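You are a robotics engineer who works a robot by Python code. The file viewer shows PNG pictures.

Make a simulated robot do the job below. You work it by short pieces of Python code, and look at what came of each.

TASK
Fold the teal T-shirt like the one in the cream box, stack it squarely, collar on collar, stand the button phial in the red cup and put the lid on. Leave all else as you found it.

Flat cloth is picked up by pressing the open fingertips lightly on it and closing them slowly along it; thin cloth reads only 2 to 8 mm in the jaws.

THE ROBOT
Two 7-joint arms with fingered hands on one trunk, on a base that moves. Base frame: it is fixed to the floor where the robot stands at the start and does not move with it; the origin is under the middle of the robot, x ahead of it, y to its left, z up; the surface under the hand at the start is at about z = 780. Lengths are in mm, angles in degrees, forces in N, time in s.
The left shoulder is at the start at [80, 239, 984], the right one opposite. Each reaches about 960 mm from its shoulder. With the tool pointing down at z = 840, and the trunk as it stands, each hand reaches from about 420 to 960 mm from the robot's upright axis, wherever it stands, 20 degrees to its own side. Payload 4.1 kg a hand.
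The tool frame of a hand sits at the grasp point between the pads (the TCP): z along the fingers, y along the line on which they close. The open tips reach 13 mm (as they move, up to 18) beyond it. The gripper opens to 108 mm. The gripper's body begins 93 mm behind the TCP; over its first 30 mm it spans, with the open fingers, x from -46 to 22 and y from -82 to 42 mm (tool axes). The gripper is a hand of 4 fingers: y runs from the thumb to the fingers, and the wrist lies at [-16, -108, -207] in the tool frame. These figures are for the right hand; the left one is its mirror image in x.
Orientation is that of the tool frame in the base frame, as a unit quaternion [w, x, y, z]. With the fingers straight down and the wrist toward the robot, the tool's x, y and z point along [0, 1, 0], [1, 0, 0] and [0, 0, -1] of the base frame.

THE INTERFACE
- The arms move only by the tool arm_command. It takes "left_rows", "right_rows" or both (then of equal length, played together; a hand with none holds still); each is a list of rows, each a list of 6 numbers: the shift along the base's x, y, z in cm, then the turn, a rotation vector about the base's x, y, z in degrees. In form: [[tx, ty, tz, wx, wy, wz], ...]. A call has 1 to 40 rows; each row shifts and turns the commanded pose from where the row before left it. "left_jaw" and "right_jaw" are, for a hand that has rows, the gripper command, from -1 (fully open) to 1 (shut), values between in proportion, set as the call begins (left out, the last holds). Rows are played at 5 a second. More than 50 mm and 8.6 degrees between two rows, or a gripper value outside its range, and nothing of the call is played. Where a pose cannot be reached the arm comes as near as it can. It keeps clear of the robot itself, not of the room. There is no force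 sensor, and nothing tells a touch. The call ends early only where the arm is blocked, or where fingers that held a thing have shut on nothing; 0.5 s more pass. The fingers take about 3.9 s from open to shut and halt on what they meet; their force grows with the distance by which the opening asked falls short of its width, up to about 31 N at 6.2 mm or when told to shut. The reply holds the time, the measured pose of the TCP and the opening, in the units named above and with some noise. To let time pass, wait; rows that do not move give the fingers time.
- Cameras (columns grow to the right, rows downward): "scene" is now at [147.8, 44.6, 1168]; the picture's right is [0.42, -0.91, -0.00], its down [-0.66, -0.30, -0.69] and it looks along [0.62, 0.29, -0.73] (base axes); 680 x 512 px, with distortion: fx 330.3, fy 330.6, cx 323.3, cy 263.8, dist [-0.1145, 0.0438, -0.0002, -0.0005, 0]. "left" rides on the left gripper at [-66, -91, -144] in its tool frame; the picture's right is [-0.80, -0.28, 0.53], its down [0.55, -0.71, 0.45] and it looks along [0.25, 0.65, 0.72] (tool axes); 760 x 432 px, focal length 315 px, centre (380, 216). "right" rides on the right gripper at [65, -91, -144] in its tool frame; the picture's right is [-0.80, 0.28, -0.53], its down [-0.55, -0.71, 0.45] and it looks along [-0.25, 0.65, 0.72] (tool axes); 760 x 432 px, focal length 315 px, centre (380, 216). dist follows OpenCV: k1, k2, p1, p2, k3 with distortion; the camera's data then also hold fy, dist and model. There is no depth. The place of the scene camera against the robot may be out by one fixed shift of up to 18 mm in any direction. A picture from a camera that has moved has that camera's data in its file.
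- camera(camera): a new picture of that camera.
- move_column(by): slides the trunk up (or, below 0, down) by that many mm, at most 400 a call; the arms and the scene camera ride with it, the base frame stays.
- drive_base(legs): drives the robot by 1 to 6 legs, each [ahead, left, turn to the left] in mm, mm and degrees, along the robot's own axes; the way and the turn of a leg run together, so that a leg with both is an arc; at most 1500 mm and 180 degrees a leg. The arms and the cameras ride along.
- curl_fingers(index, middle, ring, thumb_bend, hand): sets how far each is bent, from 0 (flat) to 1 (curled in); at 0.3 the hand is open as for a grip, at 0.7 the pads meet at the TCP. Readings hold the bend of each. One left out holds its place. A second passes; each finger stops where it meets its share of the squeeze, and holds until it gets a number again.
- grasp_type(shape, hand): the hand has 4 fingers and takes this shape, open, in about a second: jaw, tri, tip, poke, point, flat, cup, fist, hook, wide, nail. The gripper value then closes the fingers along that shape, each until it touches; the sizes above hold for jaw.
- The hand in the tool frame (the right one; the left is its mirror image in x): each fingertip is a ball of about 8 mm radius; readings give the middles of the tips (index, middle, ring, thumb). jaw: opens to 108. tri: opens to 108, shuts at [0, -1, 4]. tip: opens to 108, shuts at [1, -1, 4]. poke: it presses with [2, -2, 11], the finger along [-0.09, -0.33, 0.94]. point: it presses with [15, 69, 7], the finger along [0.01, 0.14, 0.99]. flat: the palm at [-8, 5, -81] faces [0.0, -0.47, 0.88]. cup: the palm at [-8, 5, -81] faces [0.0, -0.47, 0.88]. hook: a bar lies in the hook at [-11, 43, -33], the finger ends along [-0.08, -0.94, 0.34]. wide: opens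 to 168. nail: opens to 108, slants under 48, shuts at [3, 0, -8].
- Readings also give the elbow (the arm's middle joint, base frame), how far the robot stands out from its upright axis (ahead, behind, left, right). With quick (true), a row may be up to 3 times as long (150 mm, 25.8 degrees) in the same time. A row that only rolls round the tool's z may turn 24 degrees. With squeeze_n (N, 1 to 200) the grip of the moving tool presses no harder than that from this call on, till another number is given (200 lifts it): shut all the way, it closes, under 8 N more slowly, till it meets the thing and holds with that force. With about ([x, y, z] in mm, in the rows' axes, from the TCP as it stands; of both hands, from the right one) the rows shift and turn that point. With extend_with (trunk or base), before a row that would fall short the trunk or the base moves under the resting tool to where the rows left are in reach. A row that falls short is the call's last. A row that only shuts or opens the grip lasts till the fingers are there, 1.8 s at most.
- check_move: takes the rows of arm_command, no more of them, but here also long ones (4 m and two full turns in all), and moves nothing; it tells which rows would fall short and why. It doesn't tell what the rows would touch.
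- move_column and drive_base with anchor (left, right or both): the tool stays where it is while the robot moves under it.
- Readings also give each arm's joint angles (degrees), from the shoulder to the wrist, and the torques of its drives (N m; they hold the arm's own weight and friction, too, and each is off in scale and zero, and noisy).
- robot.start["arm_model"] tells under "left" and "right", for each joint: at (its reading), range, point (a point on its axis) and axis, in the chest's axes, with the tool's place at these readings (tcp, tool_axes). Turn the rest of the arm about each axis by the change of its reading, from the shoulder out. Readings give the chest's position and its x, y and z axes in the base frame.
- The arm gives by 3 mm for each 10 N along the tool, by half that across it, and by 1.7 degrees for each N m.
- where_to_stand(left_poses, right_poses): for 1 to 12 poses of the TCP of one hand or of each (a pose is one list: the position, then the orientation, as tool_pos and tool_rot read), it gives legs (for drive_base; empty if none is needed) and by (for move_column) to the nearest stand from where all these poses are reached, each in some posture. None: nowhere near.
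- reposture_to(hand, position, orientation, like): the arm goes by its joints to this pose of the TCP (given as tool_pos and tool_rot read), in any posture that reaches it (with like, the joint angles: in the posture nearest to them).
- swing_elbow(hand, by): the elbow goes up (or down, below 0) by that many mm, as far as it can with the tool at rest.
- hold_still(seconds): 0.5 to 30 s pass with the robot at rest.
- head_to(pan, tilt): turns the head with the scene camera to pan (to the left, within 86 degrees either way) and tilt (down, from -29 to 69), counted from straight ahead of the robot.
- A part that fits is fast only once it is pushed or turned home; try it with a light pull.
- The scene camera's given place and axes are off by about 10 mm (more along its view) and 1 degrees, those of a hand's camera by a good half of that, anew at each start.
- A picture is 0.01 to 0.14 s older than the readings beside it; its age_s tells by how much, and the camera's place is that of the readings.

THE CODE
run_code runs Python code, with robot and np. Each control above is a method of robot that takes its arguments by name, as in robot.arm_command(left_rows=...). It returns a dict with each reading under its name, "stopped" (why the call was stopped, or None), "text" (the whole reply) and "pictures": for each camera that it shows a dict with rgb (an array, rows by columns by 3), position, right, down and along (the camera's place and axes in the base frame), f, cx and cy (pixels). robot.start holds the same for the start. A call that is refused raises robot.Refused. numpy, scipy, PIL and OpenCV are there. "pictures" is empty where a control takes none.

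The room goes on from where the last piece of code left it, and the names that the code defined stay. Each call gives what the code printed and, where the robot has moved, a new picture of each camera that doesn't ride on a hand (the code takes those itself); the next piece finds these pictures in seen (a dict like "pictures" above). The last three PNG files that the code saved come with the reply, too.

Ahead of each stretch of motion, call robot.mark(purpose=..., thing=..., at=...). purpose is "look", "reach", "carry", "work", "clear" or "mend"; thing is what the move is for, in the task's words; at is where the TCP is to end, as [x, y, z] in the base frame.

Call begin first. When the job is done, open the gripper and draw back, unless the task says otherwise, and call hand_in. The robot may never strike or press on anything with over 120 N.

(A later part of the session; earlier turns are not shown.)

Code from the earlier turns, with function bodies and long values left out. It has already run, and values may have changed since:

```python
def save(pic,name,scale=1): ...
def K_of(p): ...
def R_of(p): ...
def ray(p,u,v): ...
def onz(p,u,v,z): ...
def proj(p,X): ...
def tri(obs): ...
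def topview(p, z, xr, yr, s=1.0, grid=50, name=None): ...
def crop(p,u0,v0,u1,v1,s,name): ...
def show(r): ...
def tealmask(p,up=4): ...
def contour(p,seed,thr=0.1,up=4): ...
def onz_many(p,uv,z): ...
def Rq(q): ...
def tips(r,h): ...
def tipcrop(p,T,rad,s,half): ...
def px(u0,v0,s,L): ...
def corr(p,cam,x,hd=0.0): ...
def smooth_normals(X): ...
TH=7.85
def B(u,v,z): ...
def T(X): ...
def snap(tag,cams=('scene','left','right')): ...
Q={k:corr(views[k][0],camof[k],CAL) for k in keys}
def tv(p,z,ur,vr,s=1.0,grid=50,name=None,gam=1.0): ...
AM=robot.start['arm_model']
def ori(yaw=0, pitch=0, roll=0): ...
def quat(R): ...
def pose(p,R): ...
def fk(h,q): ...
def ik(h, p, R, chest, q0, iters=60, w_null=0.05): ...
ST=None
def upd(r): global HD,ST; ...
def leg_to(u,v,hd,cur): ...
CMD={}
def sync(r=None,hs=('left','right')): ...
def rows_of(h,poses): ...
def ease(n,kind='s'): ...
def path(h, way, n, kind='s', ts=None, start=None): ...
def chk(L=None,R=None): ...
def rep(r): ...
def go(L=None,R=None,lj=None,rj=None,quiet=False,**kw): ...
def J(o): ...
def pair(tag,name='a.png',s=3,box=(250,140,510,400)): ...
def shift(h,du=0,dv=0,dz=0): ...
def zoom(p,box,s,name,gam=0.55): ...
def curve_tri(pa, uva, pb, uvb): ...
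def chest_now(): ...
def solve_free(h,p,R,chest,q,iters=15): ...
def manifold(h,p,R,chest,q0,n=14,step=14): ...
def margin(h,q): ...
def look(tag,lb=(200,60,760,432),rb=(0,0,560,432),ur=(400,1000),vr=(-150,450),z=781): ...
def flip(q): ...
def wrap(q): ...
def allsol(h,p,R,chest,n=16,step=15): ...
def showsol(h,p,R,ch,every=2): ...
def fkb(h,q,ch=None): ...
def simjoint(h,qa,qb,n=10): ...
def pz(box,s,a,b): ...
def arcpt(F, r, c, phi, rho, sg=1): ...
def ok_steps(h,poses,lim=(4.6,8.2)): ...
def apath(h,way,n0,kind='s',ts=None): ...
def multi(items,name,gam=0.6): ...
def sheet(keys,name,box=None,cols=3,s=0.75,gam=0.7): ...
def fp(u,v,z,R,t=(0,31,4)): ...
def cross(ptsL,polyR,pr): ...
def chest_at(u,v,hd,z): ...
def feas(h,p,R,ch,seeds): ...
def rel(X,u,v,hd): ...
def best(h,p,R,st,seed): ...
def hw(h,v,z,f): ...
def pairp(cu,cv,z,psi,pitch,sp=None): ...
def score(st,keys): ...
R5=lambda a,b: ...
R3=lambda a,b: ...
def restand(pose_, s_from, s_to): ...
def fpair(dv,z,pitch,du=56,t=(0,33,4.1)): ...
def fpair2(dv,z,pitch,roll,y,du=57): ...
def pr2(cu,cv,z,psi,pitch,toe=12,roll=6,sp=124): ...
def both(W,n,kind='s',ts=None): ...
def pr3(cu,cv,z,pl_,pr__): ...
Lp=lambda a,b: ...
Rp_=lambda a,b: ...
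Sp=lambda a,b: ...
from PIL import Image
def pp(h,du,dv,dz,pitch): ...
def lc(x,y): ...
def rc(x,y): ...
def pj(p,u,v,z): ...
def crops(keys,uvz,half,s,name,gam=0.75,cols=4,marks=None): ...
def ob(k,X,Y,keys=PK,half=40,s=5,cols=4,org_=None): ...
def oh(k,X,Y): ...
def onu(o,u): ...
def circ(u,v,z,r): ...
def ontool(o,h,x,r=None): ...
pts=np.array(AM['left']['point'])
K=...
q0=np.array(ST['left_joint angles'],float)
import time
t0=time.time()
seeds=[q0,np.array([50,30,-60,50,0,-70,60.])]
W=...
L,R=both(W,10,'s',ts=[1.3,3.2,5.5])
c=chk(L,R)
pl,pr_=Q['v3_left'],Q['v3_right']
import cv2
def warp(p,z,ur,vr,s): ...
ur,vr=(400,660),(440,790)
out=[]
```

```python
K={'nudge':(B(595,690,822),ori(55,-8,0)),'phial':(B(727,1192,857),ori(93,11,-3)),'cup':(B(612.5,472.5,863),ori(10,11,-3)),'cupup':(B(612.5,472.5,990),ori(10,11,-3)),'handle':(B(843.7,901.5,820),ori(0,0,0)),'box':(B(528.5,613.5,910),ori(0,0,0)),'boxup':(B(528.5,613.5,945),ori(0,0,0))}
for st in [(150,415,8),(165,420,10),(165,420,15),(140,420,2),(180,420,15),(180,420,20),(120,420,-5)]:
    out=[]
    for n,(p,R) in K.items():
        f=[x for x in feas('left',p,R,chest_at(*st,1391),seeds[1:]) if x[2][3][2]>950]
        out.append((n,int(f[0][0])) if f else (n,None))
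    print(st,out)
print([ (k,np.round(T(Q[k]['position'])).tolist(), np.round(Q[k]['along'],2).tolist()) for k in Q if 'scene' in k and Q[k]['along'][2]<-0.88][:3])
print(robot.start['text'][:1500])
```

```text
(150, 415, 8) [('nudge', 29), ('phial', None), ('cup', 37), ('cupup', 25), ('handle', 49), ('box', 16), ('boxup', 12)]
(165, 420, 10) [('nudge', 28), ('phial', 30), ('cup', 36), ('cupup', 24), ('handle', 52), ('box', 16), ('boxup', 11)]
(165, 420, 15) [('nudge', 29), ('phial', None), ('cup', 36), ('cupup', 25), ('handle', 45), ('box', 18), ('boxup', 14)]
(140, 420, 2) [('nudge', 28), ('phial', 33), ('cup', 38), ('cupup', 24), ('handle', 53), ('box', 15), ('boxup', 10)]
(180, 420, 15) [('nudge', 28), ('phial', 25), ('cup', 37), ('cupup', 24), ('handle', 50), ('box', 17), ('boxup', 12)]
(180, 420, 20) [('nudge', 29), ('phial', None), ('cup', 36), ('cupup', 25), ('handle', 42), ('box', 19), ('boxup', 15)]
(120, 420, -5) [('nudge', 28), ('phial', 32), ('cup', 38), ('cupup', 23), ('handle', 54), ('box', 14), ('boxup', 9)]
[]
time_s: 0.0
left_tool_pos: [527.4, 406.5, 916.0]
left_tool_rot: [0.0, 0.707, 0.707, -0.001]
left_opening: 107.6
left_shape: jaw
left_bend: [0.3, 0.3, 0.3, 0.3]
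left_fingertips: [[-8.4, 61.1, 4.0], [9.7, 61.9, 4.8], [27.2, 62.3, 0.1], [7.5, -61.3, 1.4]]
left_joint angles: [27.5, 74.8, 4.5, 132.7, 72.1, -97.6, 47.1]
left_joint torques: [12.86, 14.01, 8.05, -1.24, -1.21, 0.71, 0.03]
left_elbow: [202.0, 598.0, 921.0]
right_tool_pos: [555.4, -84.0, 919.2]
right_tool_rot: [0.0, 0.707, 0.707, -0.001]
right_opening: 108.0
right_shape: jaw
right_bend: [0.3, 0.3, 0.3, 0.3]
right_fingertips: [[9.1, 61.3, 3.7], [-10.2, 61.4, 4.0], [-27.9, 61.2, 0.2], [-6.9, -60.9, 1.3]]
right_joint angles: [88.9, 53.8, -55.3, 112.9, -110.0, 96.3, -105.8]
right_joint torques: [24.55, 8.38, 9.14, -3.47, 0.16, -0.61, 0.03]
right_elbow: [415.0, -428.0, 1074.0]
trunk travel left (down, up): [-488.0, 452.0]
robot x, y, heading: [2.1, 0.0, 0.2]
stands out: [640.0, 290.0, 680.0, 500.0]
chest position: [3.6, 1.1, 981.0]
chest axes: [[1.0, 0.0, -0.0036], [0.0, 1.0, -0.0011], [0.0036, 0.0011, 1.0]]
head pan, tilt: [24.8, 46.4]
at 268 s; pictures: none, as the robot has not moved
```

```python
st=(160,425,5)
print([(n,int(([x for x in feas('left',p,R,chest_at(*st,1391),seeds[1:]) if x[2][3][2]>950] or [[-99]])[0][0])) for n,(p,R) in K.items()])
leg=leg_to(*st,ST['robot x, y, heading']); print(leg)
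cur=T(np.array(ST['robot x, y, heading'][:2]+[0]))
s0=(cur[0],cur[1],ST['robot x, y, heading'][2]-TH)
endL=restand(CMD['left'],s0,st); endR=restand(CMD['right'],s0,st); print(T(endL[0]),T(endR[0]))
robot.mark(purpose='reach',thing='button phial',at=list(endL[0]))
r=upd(robot.drive_base(legs=[leg])); sync(); rep(r); print(r['robot x, y, heading'],T(np.array(r['robot x, y, heading'][:2]+[0])),r['stands out'])
r=upd(robot.head_to(pan=28,tilt=54))
snap('w1')
Image.fromarray(np.asarray(Q['w1_left']['rgb'])).resize((1520,864)).save('a.png');Image.fromarray(np.asarray(Q['w1_right']['rgb'])).resize((1520,864)).save('b.png');Image.fromarray(np.asarray(Q['w1_scene']['rgb'])).resize((1360,1024)).save('c.png')
```

```text
[('nudge', 27), ('phial', 39), ('cup', 38), ('cupup', 25), ('handle', 57), ('box', 14), ('boxup', 10)]
[189.54364553690937, 163.68384975436703, -40.55]
[664.5 432.3 976.9] [776.6 306.9 976.9]
t 270.9 stopped None
left uvz [668.  422.2 978. ] err [0. 0. 0.] rerr [0. 0. 0.] open 38.2 elbow [ 522.  719. 1153.] q [50, 15, -82, 110, 18, -116, 132]
    tips [[-9.2, 26.5, 4.9], [10.4, 27.2, 3.8], [27.7, 28.3, 0.6], [2.3, -27.6, 3.3]] z [974.  973.1 974.5 974.5]
right uvz [778.9 296.  977.7] err [0. 0. 0.] rerr [0. 0. 0.] open 39.4 elbow [ 604.    4. 1429.] q [85, 55, -128, 102, 39, 3, 52]
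    tips [[9.0, 27.3, 3.7], [-9.8, 27.3, 4.6], [-26.7, 27.7, 1.2], [-2.2, -26.6, 3.2]] z [975.  972.2 973.8 974.2]
[103.7, 442.0, 12.3] [163.1 423.7   0. ] [670.0, 290.0, 330.0, 540.0]
at 272 s; pictures: scene, a.png, b.png, c.png
```

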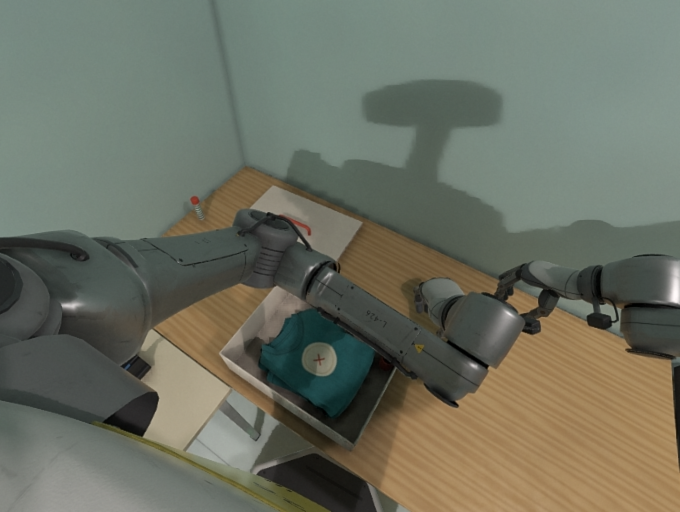

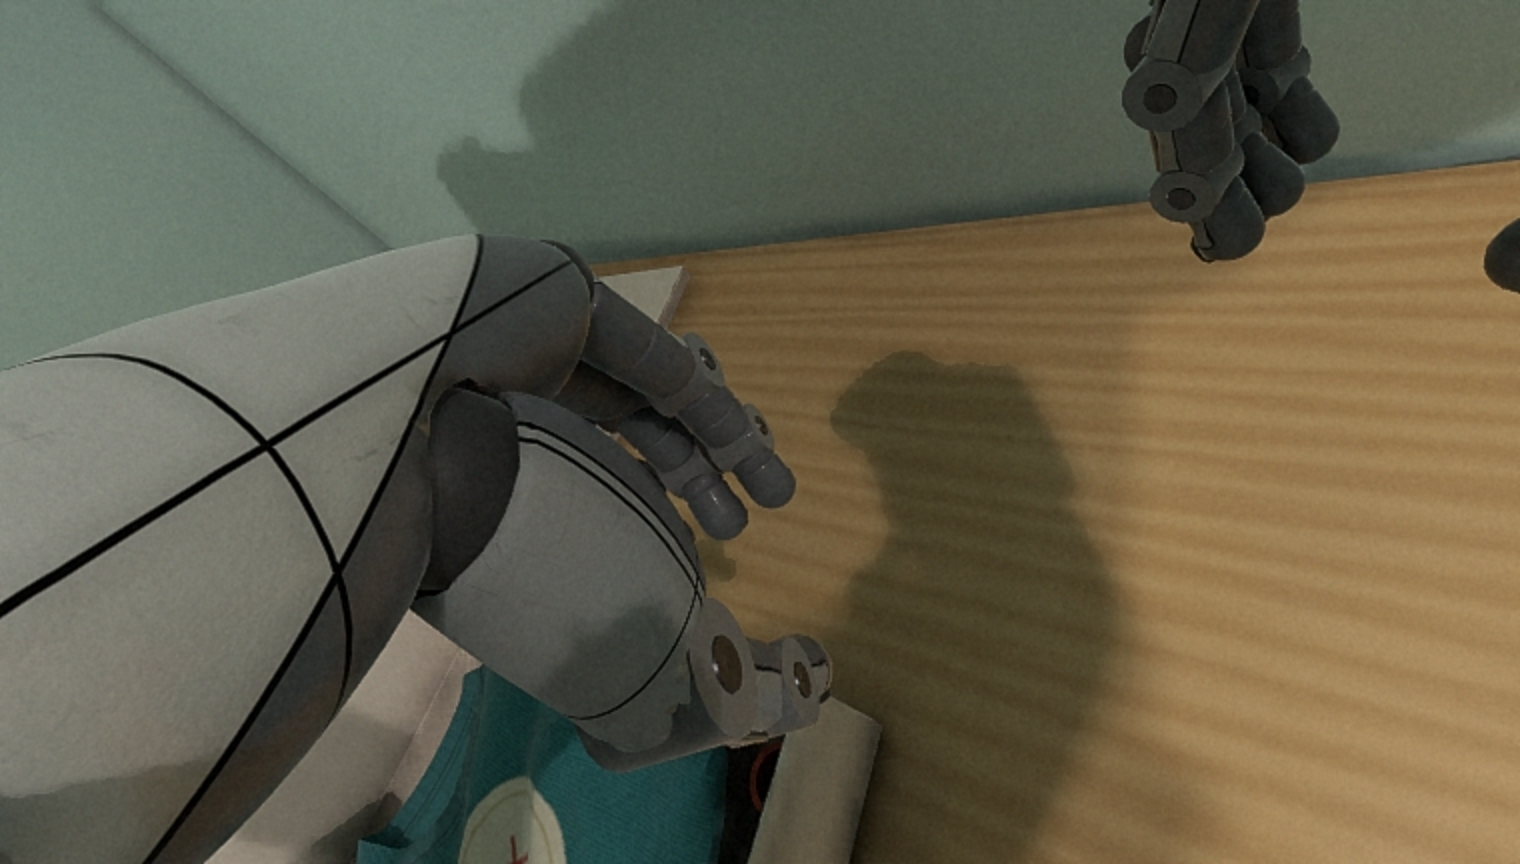

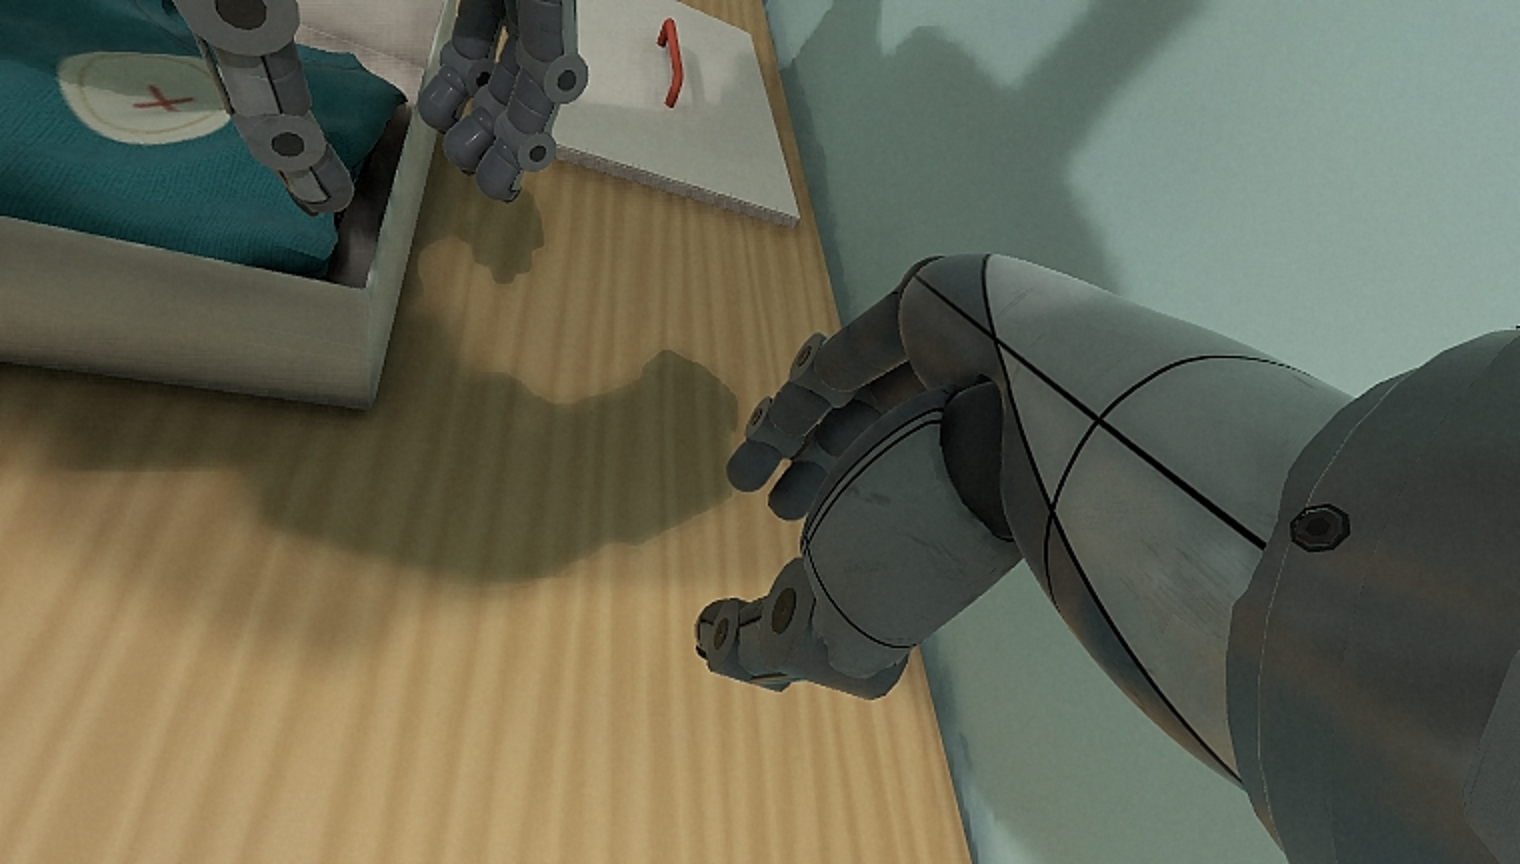

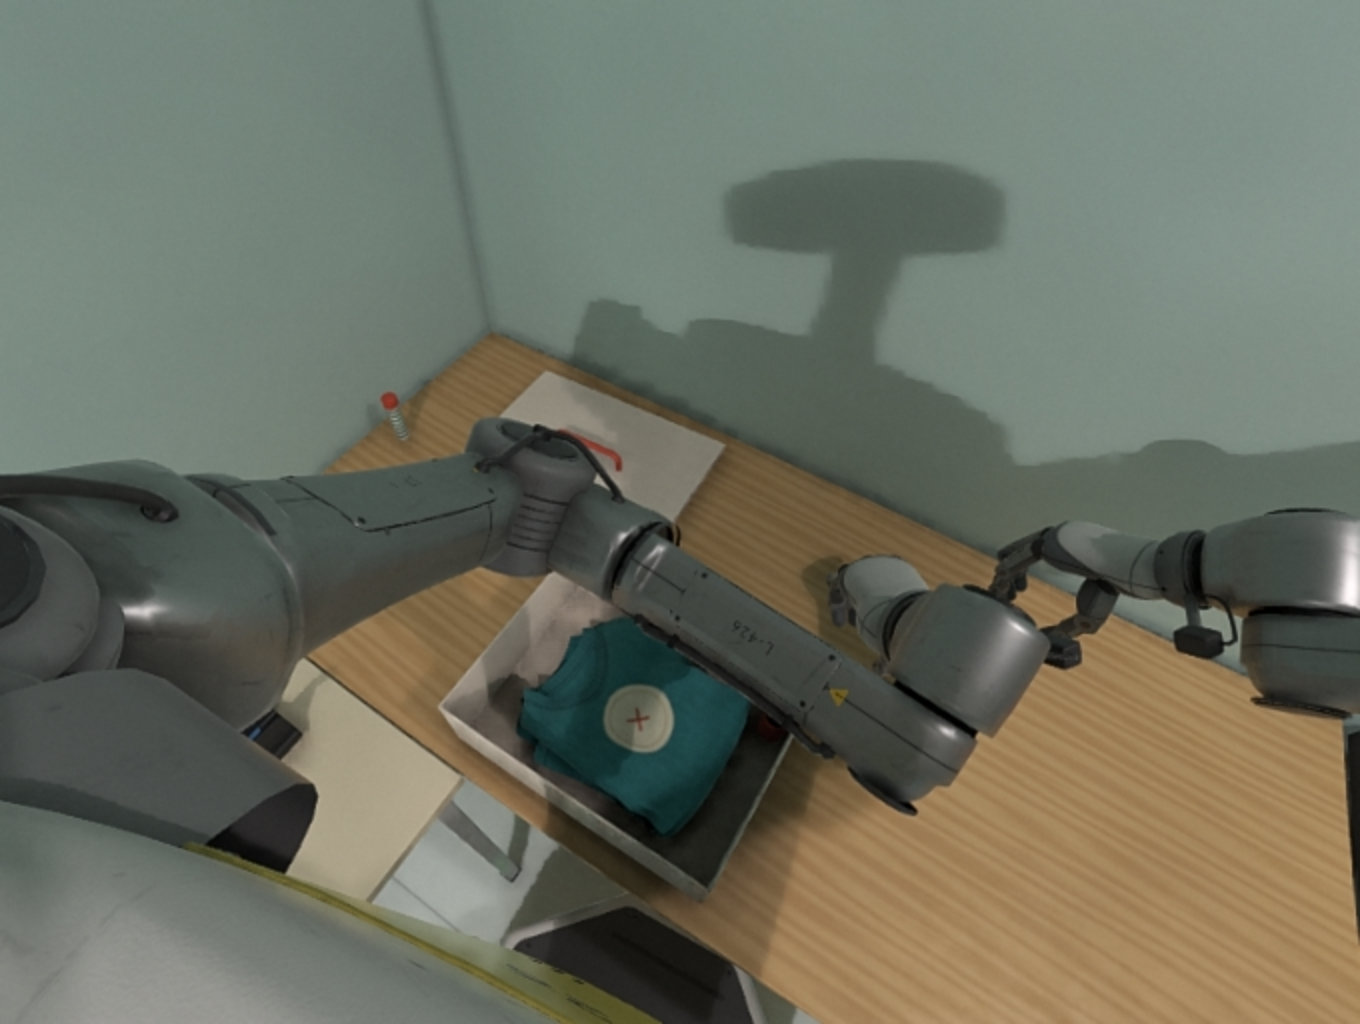

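```python
pw=Q['w1_right']
for n,o in dict(print_=[lc(659,540),rc(709,511),(pw,163/2,100/2)],shoulder=[lc(724,322),(pw,407/2,98/2)],collar_far=[lc(622,342),(pw,350/2,54/2)],c2=[lc(622,342),(pw,350/2,54/2),(Q['v2_left'],440/2.3+200,58/2.3)],neckseam=[lc(650,340),(pw,359/2,66/2)]).items():
    X,res=tri(o); print(n,T(X),res)
print('box FR',T(onz(pw,368/2,289/2,880)),T(onz(pw,372/2,407/2,780)), 'lid FR',T(onz(pw,799/2,217/2,794)),T(onz(pw,796/2,227/2,780)),'lid FL',T(onz(pw,751/2,35/2,794)))
zoom(pw,(100,0,300,160),6,'a.png',0.5)
zoom(Q['w1_scene'],(210,280,410,460),6,'b.png',0.5)
```

```text
print_ [526.6 607.5 820.7] [0.2 0.5 0.3]
shoulder [634.8 696.1 808.4] [0.4 0.4]
collar_far [593.4 732.5 803.8] [0. 0.]
c2 [593.4 732.  804.6] [0.3 0.5 0.7]
neckseam [602.1 716.6 807.9] [0.5 0.5]
box FR [653.  449.9 880. ] [653.6 450.2 780. ] lid FR [978.5 731.1 794. ] [983.4 733.6 780. ] lid FL [ 967.5 1066.9  794. ]
at 272 s; pictures: a.png, b.png
```

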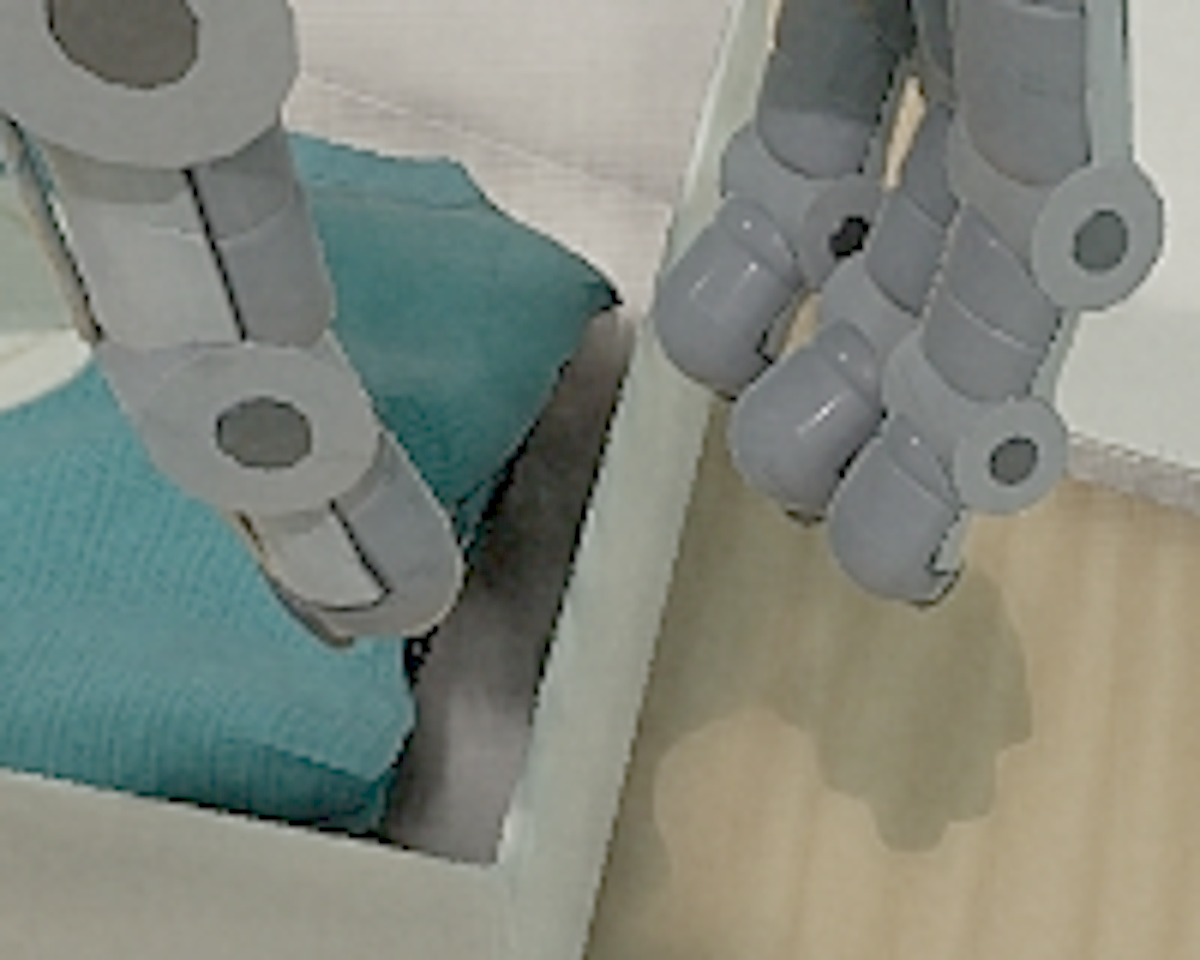

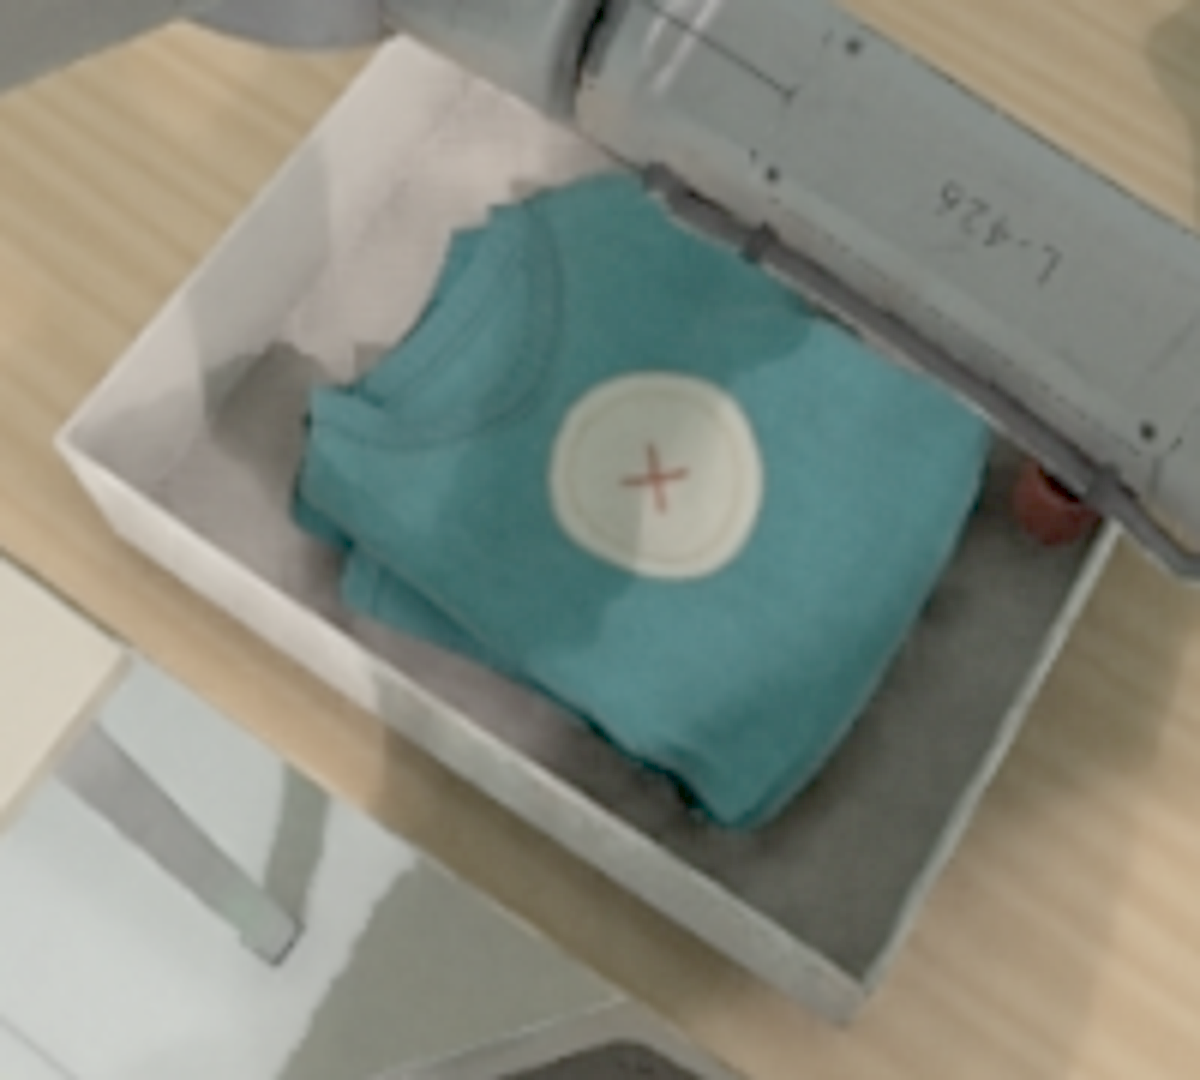

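```python
t=np.array([0,27,4.])
Rn=ori(74,-20,0)
W=[fp(622,610,945,ori(62,-12,-2),t),fp(602,684,870,ori(73,-19,0),t),fp(600,689,832,Rn,t),fp(600,689,817,Rn,t)]
L=path('left',W,16,'s',ts=np.array([3.5,6.0,7.6,9.0]))
print(ok_steps('left',L))
L2=path('left',[fp(588,700,816.5,Rn,t)],5,'s',start=L[-1])
c=chk(L+L2)
for p in L[4:]: print([T(p[0]+p[1]@np.array(x)).round(0).tolist() for x in ([-9,27,4],[-18,52,-36],[0,-27,3])])
```

```text
True
left_rows 21 max step 3.66 5.08
every row is in reach
left fingertips at the last pose, as now bent (base frame): [[497.0, 773.0, 815.0], [478.0, 776.0, 816.0], [462.0, 781.0, 819.0], [479.0, 725.0, 835.0]]
[[648.0, 553.0, 960.0], [671.0, 574.0, 997.0], [609.0, 515.0, 968.0]]
[[637.0, 584.0, 952.0], [659.0, 608.0, 987.0], [601.0, 544.0, 962.0]]
[[628.0, 614.0, 942.0], [650.0, 640.0, 976.0], [596.0, 571.0, 954.0]]
[[620.0, 644.0, 921.0], [641.0, 673.0, 953.0], [591.0, 600.0, 935.0]]
[[614.0, 669.0, 893.0], [635.0, 700.0, 924.0], [588.0, 624.0, 910.0]]
[[611.0, 682.0, 869.0], [630.0, 714.0, 899.0], [587.0, 636.0, 887.0]]
[[609.0, 685.0, 850.0], [628.0, 718.0, 879.0], [586.0, 639.0, 869.0]]
[[609.0, 686.0, 835.0], [628.0, 720.0, 864.0], [586.0, 640.0, 855.0]]
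[[609.0, 687.0, 827.0], [628.0, 720.0, 856.0], [586.0, 641.0, 846.0]]
[[609.0, 687.0, 821.0], [628.0, 720.0, 850.0], [586.0, 641.0, 841.0]]
[[609.0, 687.0, 818.0], [628.0, 720.0, 847.0], [586.0, 641.0, 838.0]]
[[609.0, 687.0, 817.0], [628.0, 720.0, 846.0], [586.0, 641.0, 836.0]]
at 272 s; pictures: scene
```

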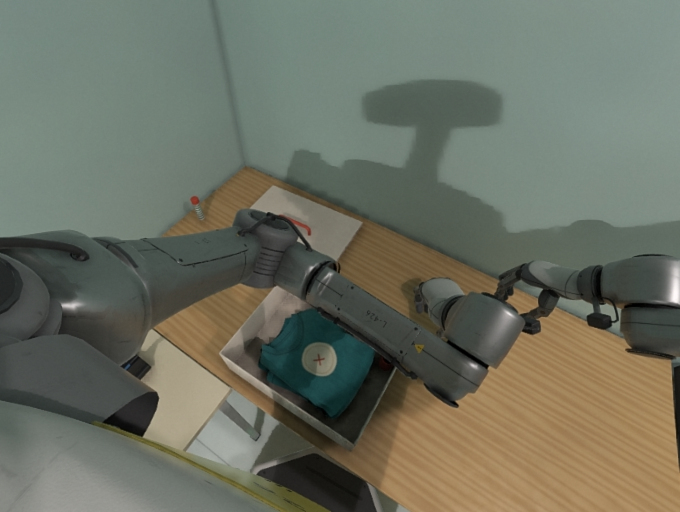

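```python
robot.mark(purpose='reach',thing='teal T-shirt',at=list(L[-1][0]))
r=go(L,quiet=True); snap('w2',('left','right'))
if not r['stopped']:
    robot.mark(purpose='work',thing='teal T-shirt',at=list(L2[-1][0]))
    r=go(L2)
snap('w3')
multi([('w2_left',(200,60,600,432),2),('w3_left',(200,60,600,432),2)],'a.png',0.55)
multi([('w2_right',(0,0,260,200),3),('w3_right',(0,0,260,200),3)],'b.png',0.55)
zoom(Q['w3_scene'],(210,280,410,460),5,'c.png',0.5)
```

```text
t 277.5 stopped None
left uvz [582.6 677.6 828.7] err [ 1.2  0.7 -0.8] rerr [ 0.1 -0.1  0. ] open 38.6 elbow [ 374.  926. 1153.] q [28, 47, -75, 115, 29, -90, 147]
    tips [[-8.8, 27.4, 3.5], [10.0, 26.9, 3.5], [27.7, 28.3, 0.6], [2.3, -27.6, 3.3]] z [816.1 816.3 818.5 835. ]
right uvz [780.  298.2 977.2] err [ 1.1  2.2 -0.5] rerr [-0.2  0.1  0. ] open 39.4 elbow [ 605.    5. 1429.] q [85, 55, -128, 101, 39, 3, 52]
    tips [[9.0, 27.3, 3.7], [-9.8, 27.3, 4.6], [-26.7, 27.7, 1.2], [-2.2, -26.6, 3.2]] z [974.4 971.6 973.2 973.8]
at 278 s; pictures: scene, a.png, b.png, c.png
```

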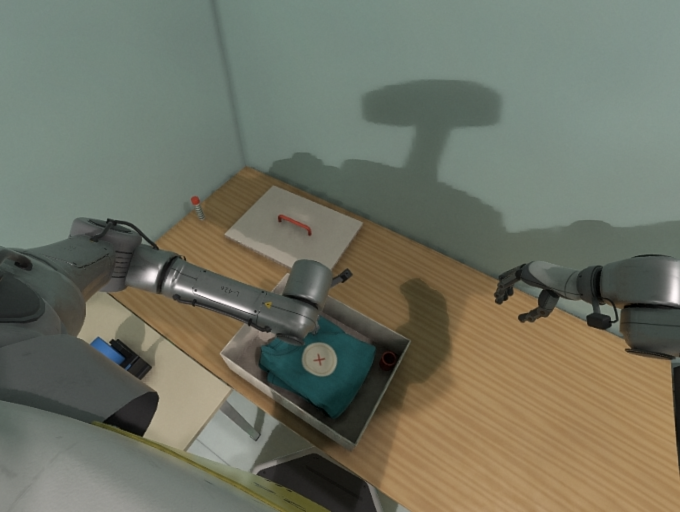

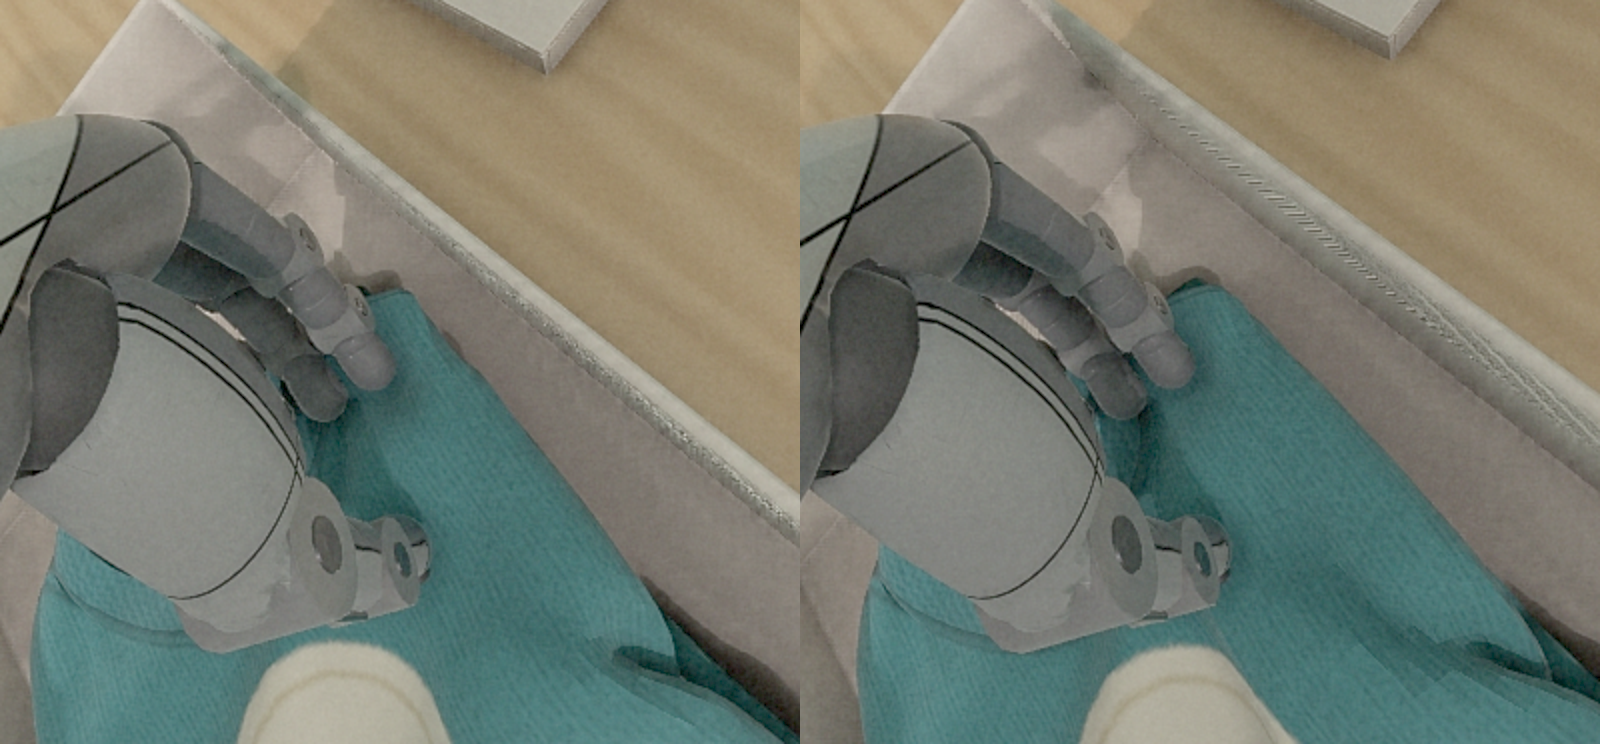

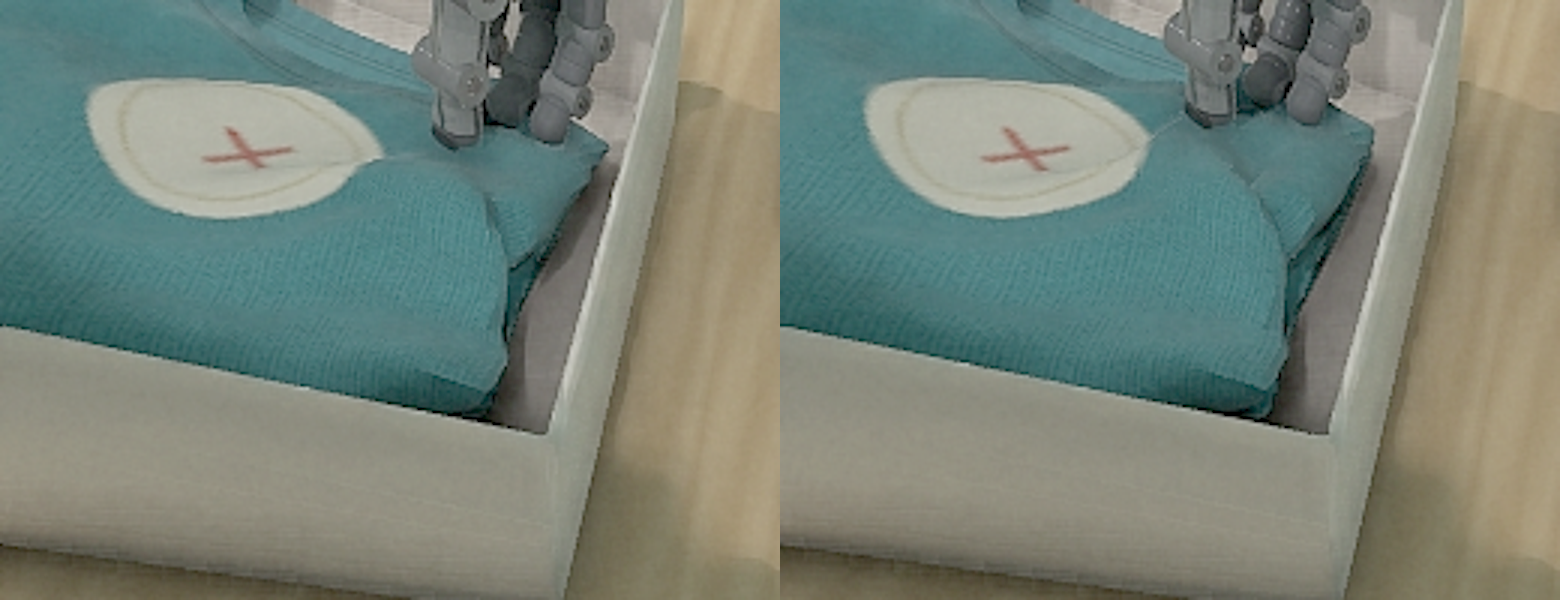

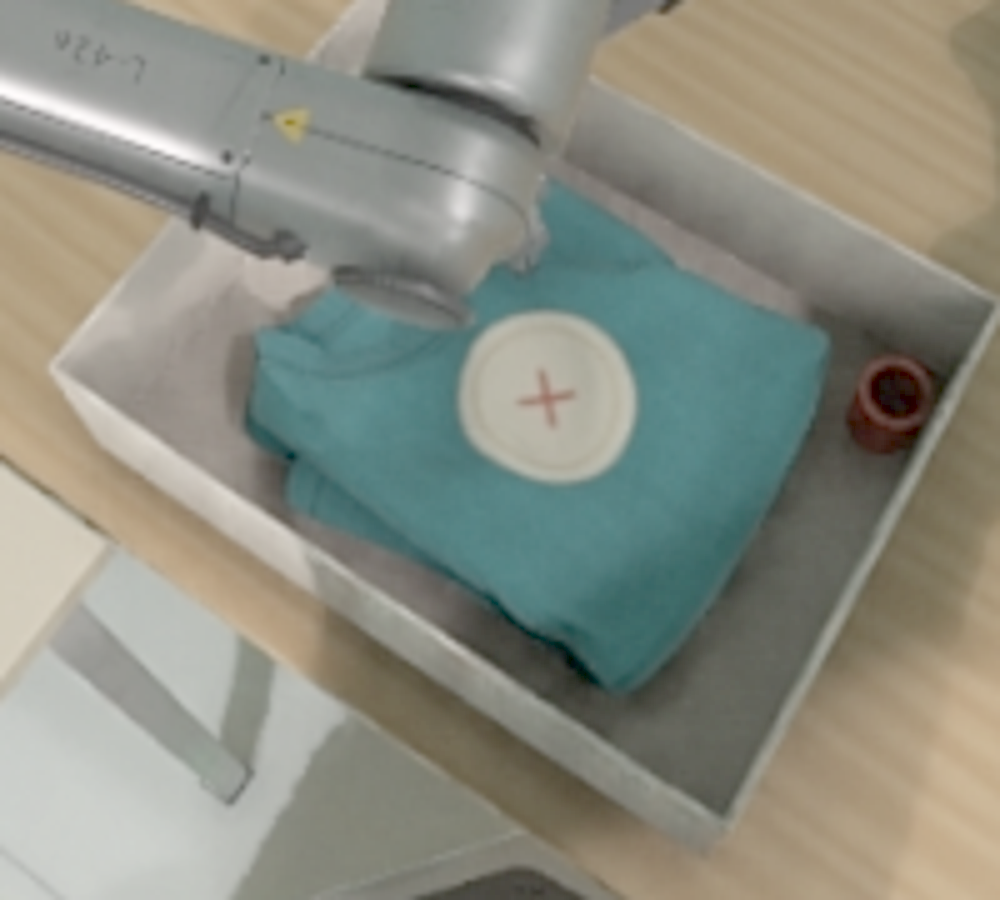

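```python
Rp=ori(93,11,-3)
W=[fp(586,702,826,Rn,t),fp(588,706,880,ori(75,-16,0),t),fp(612,790,945,ori(80,-6,-1),t),(B(700,1050,945),ori(90,8,-3)),(B(726,1160,915),Rp)]
L=path('left',W,24,'s',ts=np.array([1.6,3.6,6,10.5,14]))
print(ok_steps('left',L)); c=chk(L)
for p in L[:12]: print([T(p[0]+p[1]@np.array(x)).round(0).tolist() for x in ([-9,27,4],[-18,52,-36],[0,-27,3])])
# where would the phial show in the left camera?
def cam_at(h,pose,key):
    p=dict(Q[key]); r=ST; p0=np.array(r[h+'_tool_pos']); R0_=Rq(r[h+'_tool_rot']); M=pose[1]@R0_.T
    p['position']=pose[0]+M@(np.array(p['position'])-p0)
    for k in('right','down','along'): p[k]=M@np.array(p[k])
    return p
pc=cam_at('left',L[-1],'w3_left'); print(pj(pc,727,1192,860),pj(pc,727,1192,780),pj(pc,760,1243,780),T(pc['position']))
```

```text
False
left_rows 24 max step 6.26 3.68
every row is in reach
left fingertips at the last pose, as now bent (base frame): [[566.0, 1278.0, 915.0], [547.0, 1274.0, 914.0], [530.0, 1271.0, 918.0], [565.0, 1223.0, 906.0]]
[[596.0, 698.0, 817.0], [615.0, 731.0, 846.0], [574.0, 652.0, 836.0]]
[[596.0, 698.0, 818.0], [614.0, 731.0, 847.0], [573.0, 652.0, 837.0]]
[[595.0, 699.0, 820.0], [614.0, 732.0, 849.0], [572.0, 653.0, 839.0]]
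[[595.0, 699.0, 824.0], [614.0, 732.0, 853.0], [572.0, 653.0, 843.0]]
[[595.0, 700.0, 830.0], [613.0, 733.0, 860.0], [572.0, 654.0, 849.0]]
[[595.0, 701.0, 845.0], [614.0, 734.0, 876.0], [573.0, 654.0, 863.0]]
[[596.0, 702.0, 866.0], [614.0, 734.0, 897.0], [574.0, 655.0, 883.0]]
[[597.0, 706.0, 887.0], [615.0, 737.0, 920.0], [576.0, 658.0, 902.0]]
[[603.0, 726.0, 913.0], [619.0, 756.0, 947.0], [583.0, 677.0, 925.0]]
[[613.0, 760.0, 937.0], [627.0, 788.0, 973.0], [593.0, 709.0, 946.0]]
[[623.0, 797.0, 945.0], [636.0, 824.0, 983.0], [606.0, 746.0, 951.0]]
[[638.0, 844.0, 946.0], [650.0, 870.0, 985.0], [622.0, 792.0, 950.0]]
[417.5 287. ] [460.4 330.8] [473.1 269.2] [ 785.3 1053.7 1038.3]
at 278 s; pictures: scene
```

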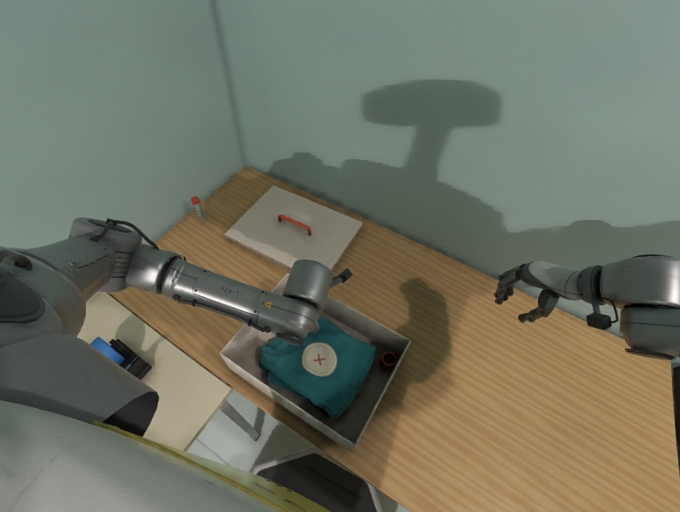

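```python
L=apath('left',W,22,'s',ts=np.array([1.2,3.0,5.5,11.5,15]))
print(len(L)); c=chk(L)
if 'every row' in c['text']:
    robot.mark(purpose='reach',thing='button phial',at=list(B(727,1192,857)))
    r=go(L); print(r['chest position'])
    snap('x1')
    zoom(Q['x1_left'],(300,170,600,400),5,'a.png',0.6)
    zoom(Q['x1_scene'],(210,270,420,460),5,'b.png',0.5)
    zoom(Q['x1_right'],(0,0,260,200),4,'c.png',0.55)
```

```text
26
left_rows 26 max step 4.43 3.4
every row is in reach
left fingertips at the last pose, as now bent (base frame): [[566.0, 1278.0, 916.0], [547.0, 1274.0, 915.0], [530.0, 1272.0, 918.0], [565.0, 1224.0, 906.0]]
t 283.9 stopped None
left uvz [ 727.  1161.   913.9] err [ 1.   1.  -1.1] rerr [-0.3 -0.   0. ] open 39.0 elbow [ 401.  979. 1253.] q [39, 61, -71, 65, 32, -71, 126]
    tips [[-8.8, 27.4, 3.5], [10.0, 26.9, 3.5], [27.7, 28.3, 0.6], [2.3, -27.6, 3.3]] z [916.  914.9 917.1 905.4]
right uvz [780.1 299.1 977.4] err [ 1.1  3.1 -0.3] rerr [-0.3 -0.   0. ] open 39.4 elbow [ 605.    4. 1429.] q [85, 55, -128, 102, 39, 3, 52]
    tips [[9.0, 27.3, 3.7], [-9.8, 27.3, 4.6], [-26.7, 27.7, 1.2], [-2.2, -26.6, 3.2]] z [974.6 971.8 973.5 974. ]
[110.2, 444.2, 1392.1]
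at 284 s; pictures: scene, a.png, b.png, c.png
```

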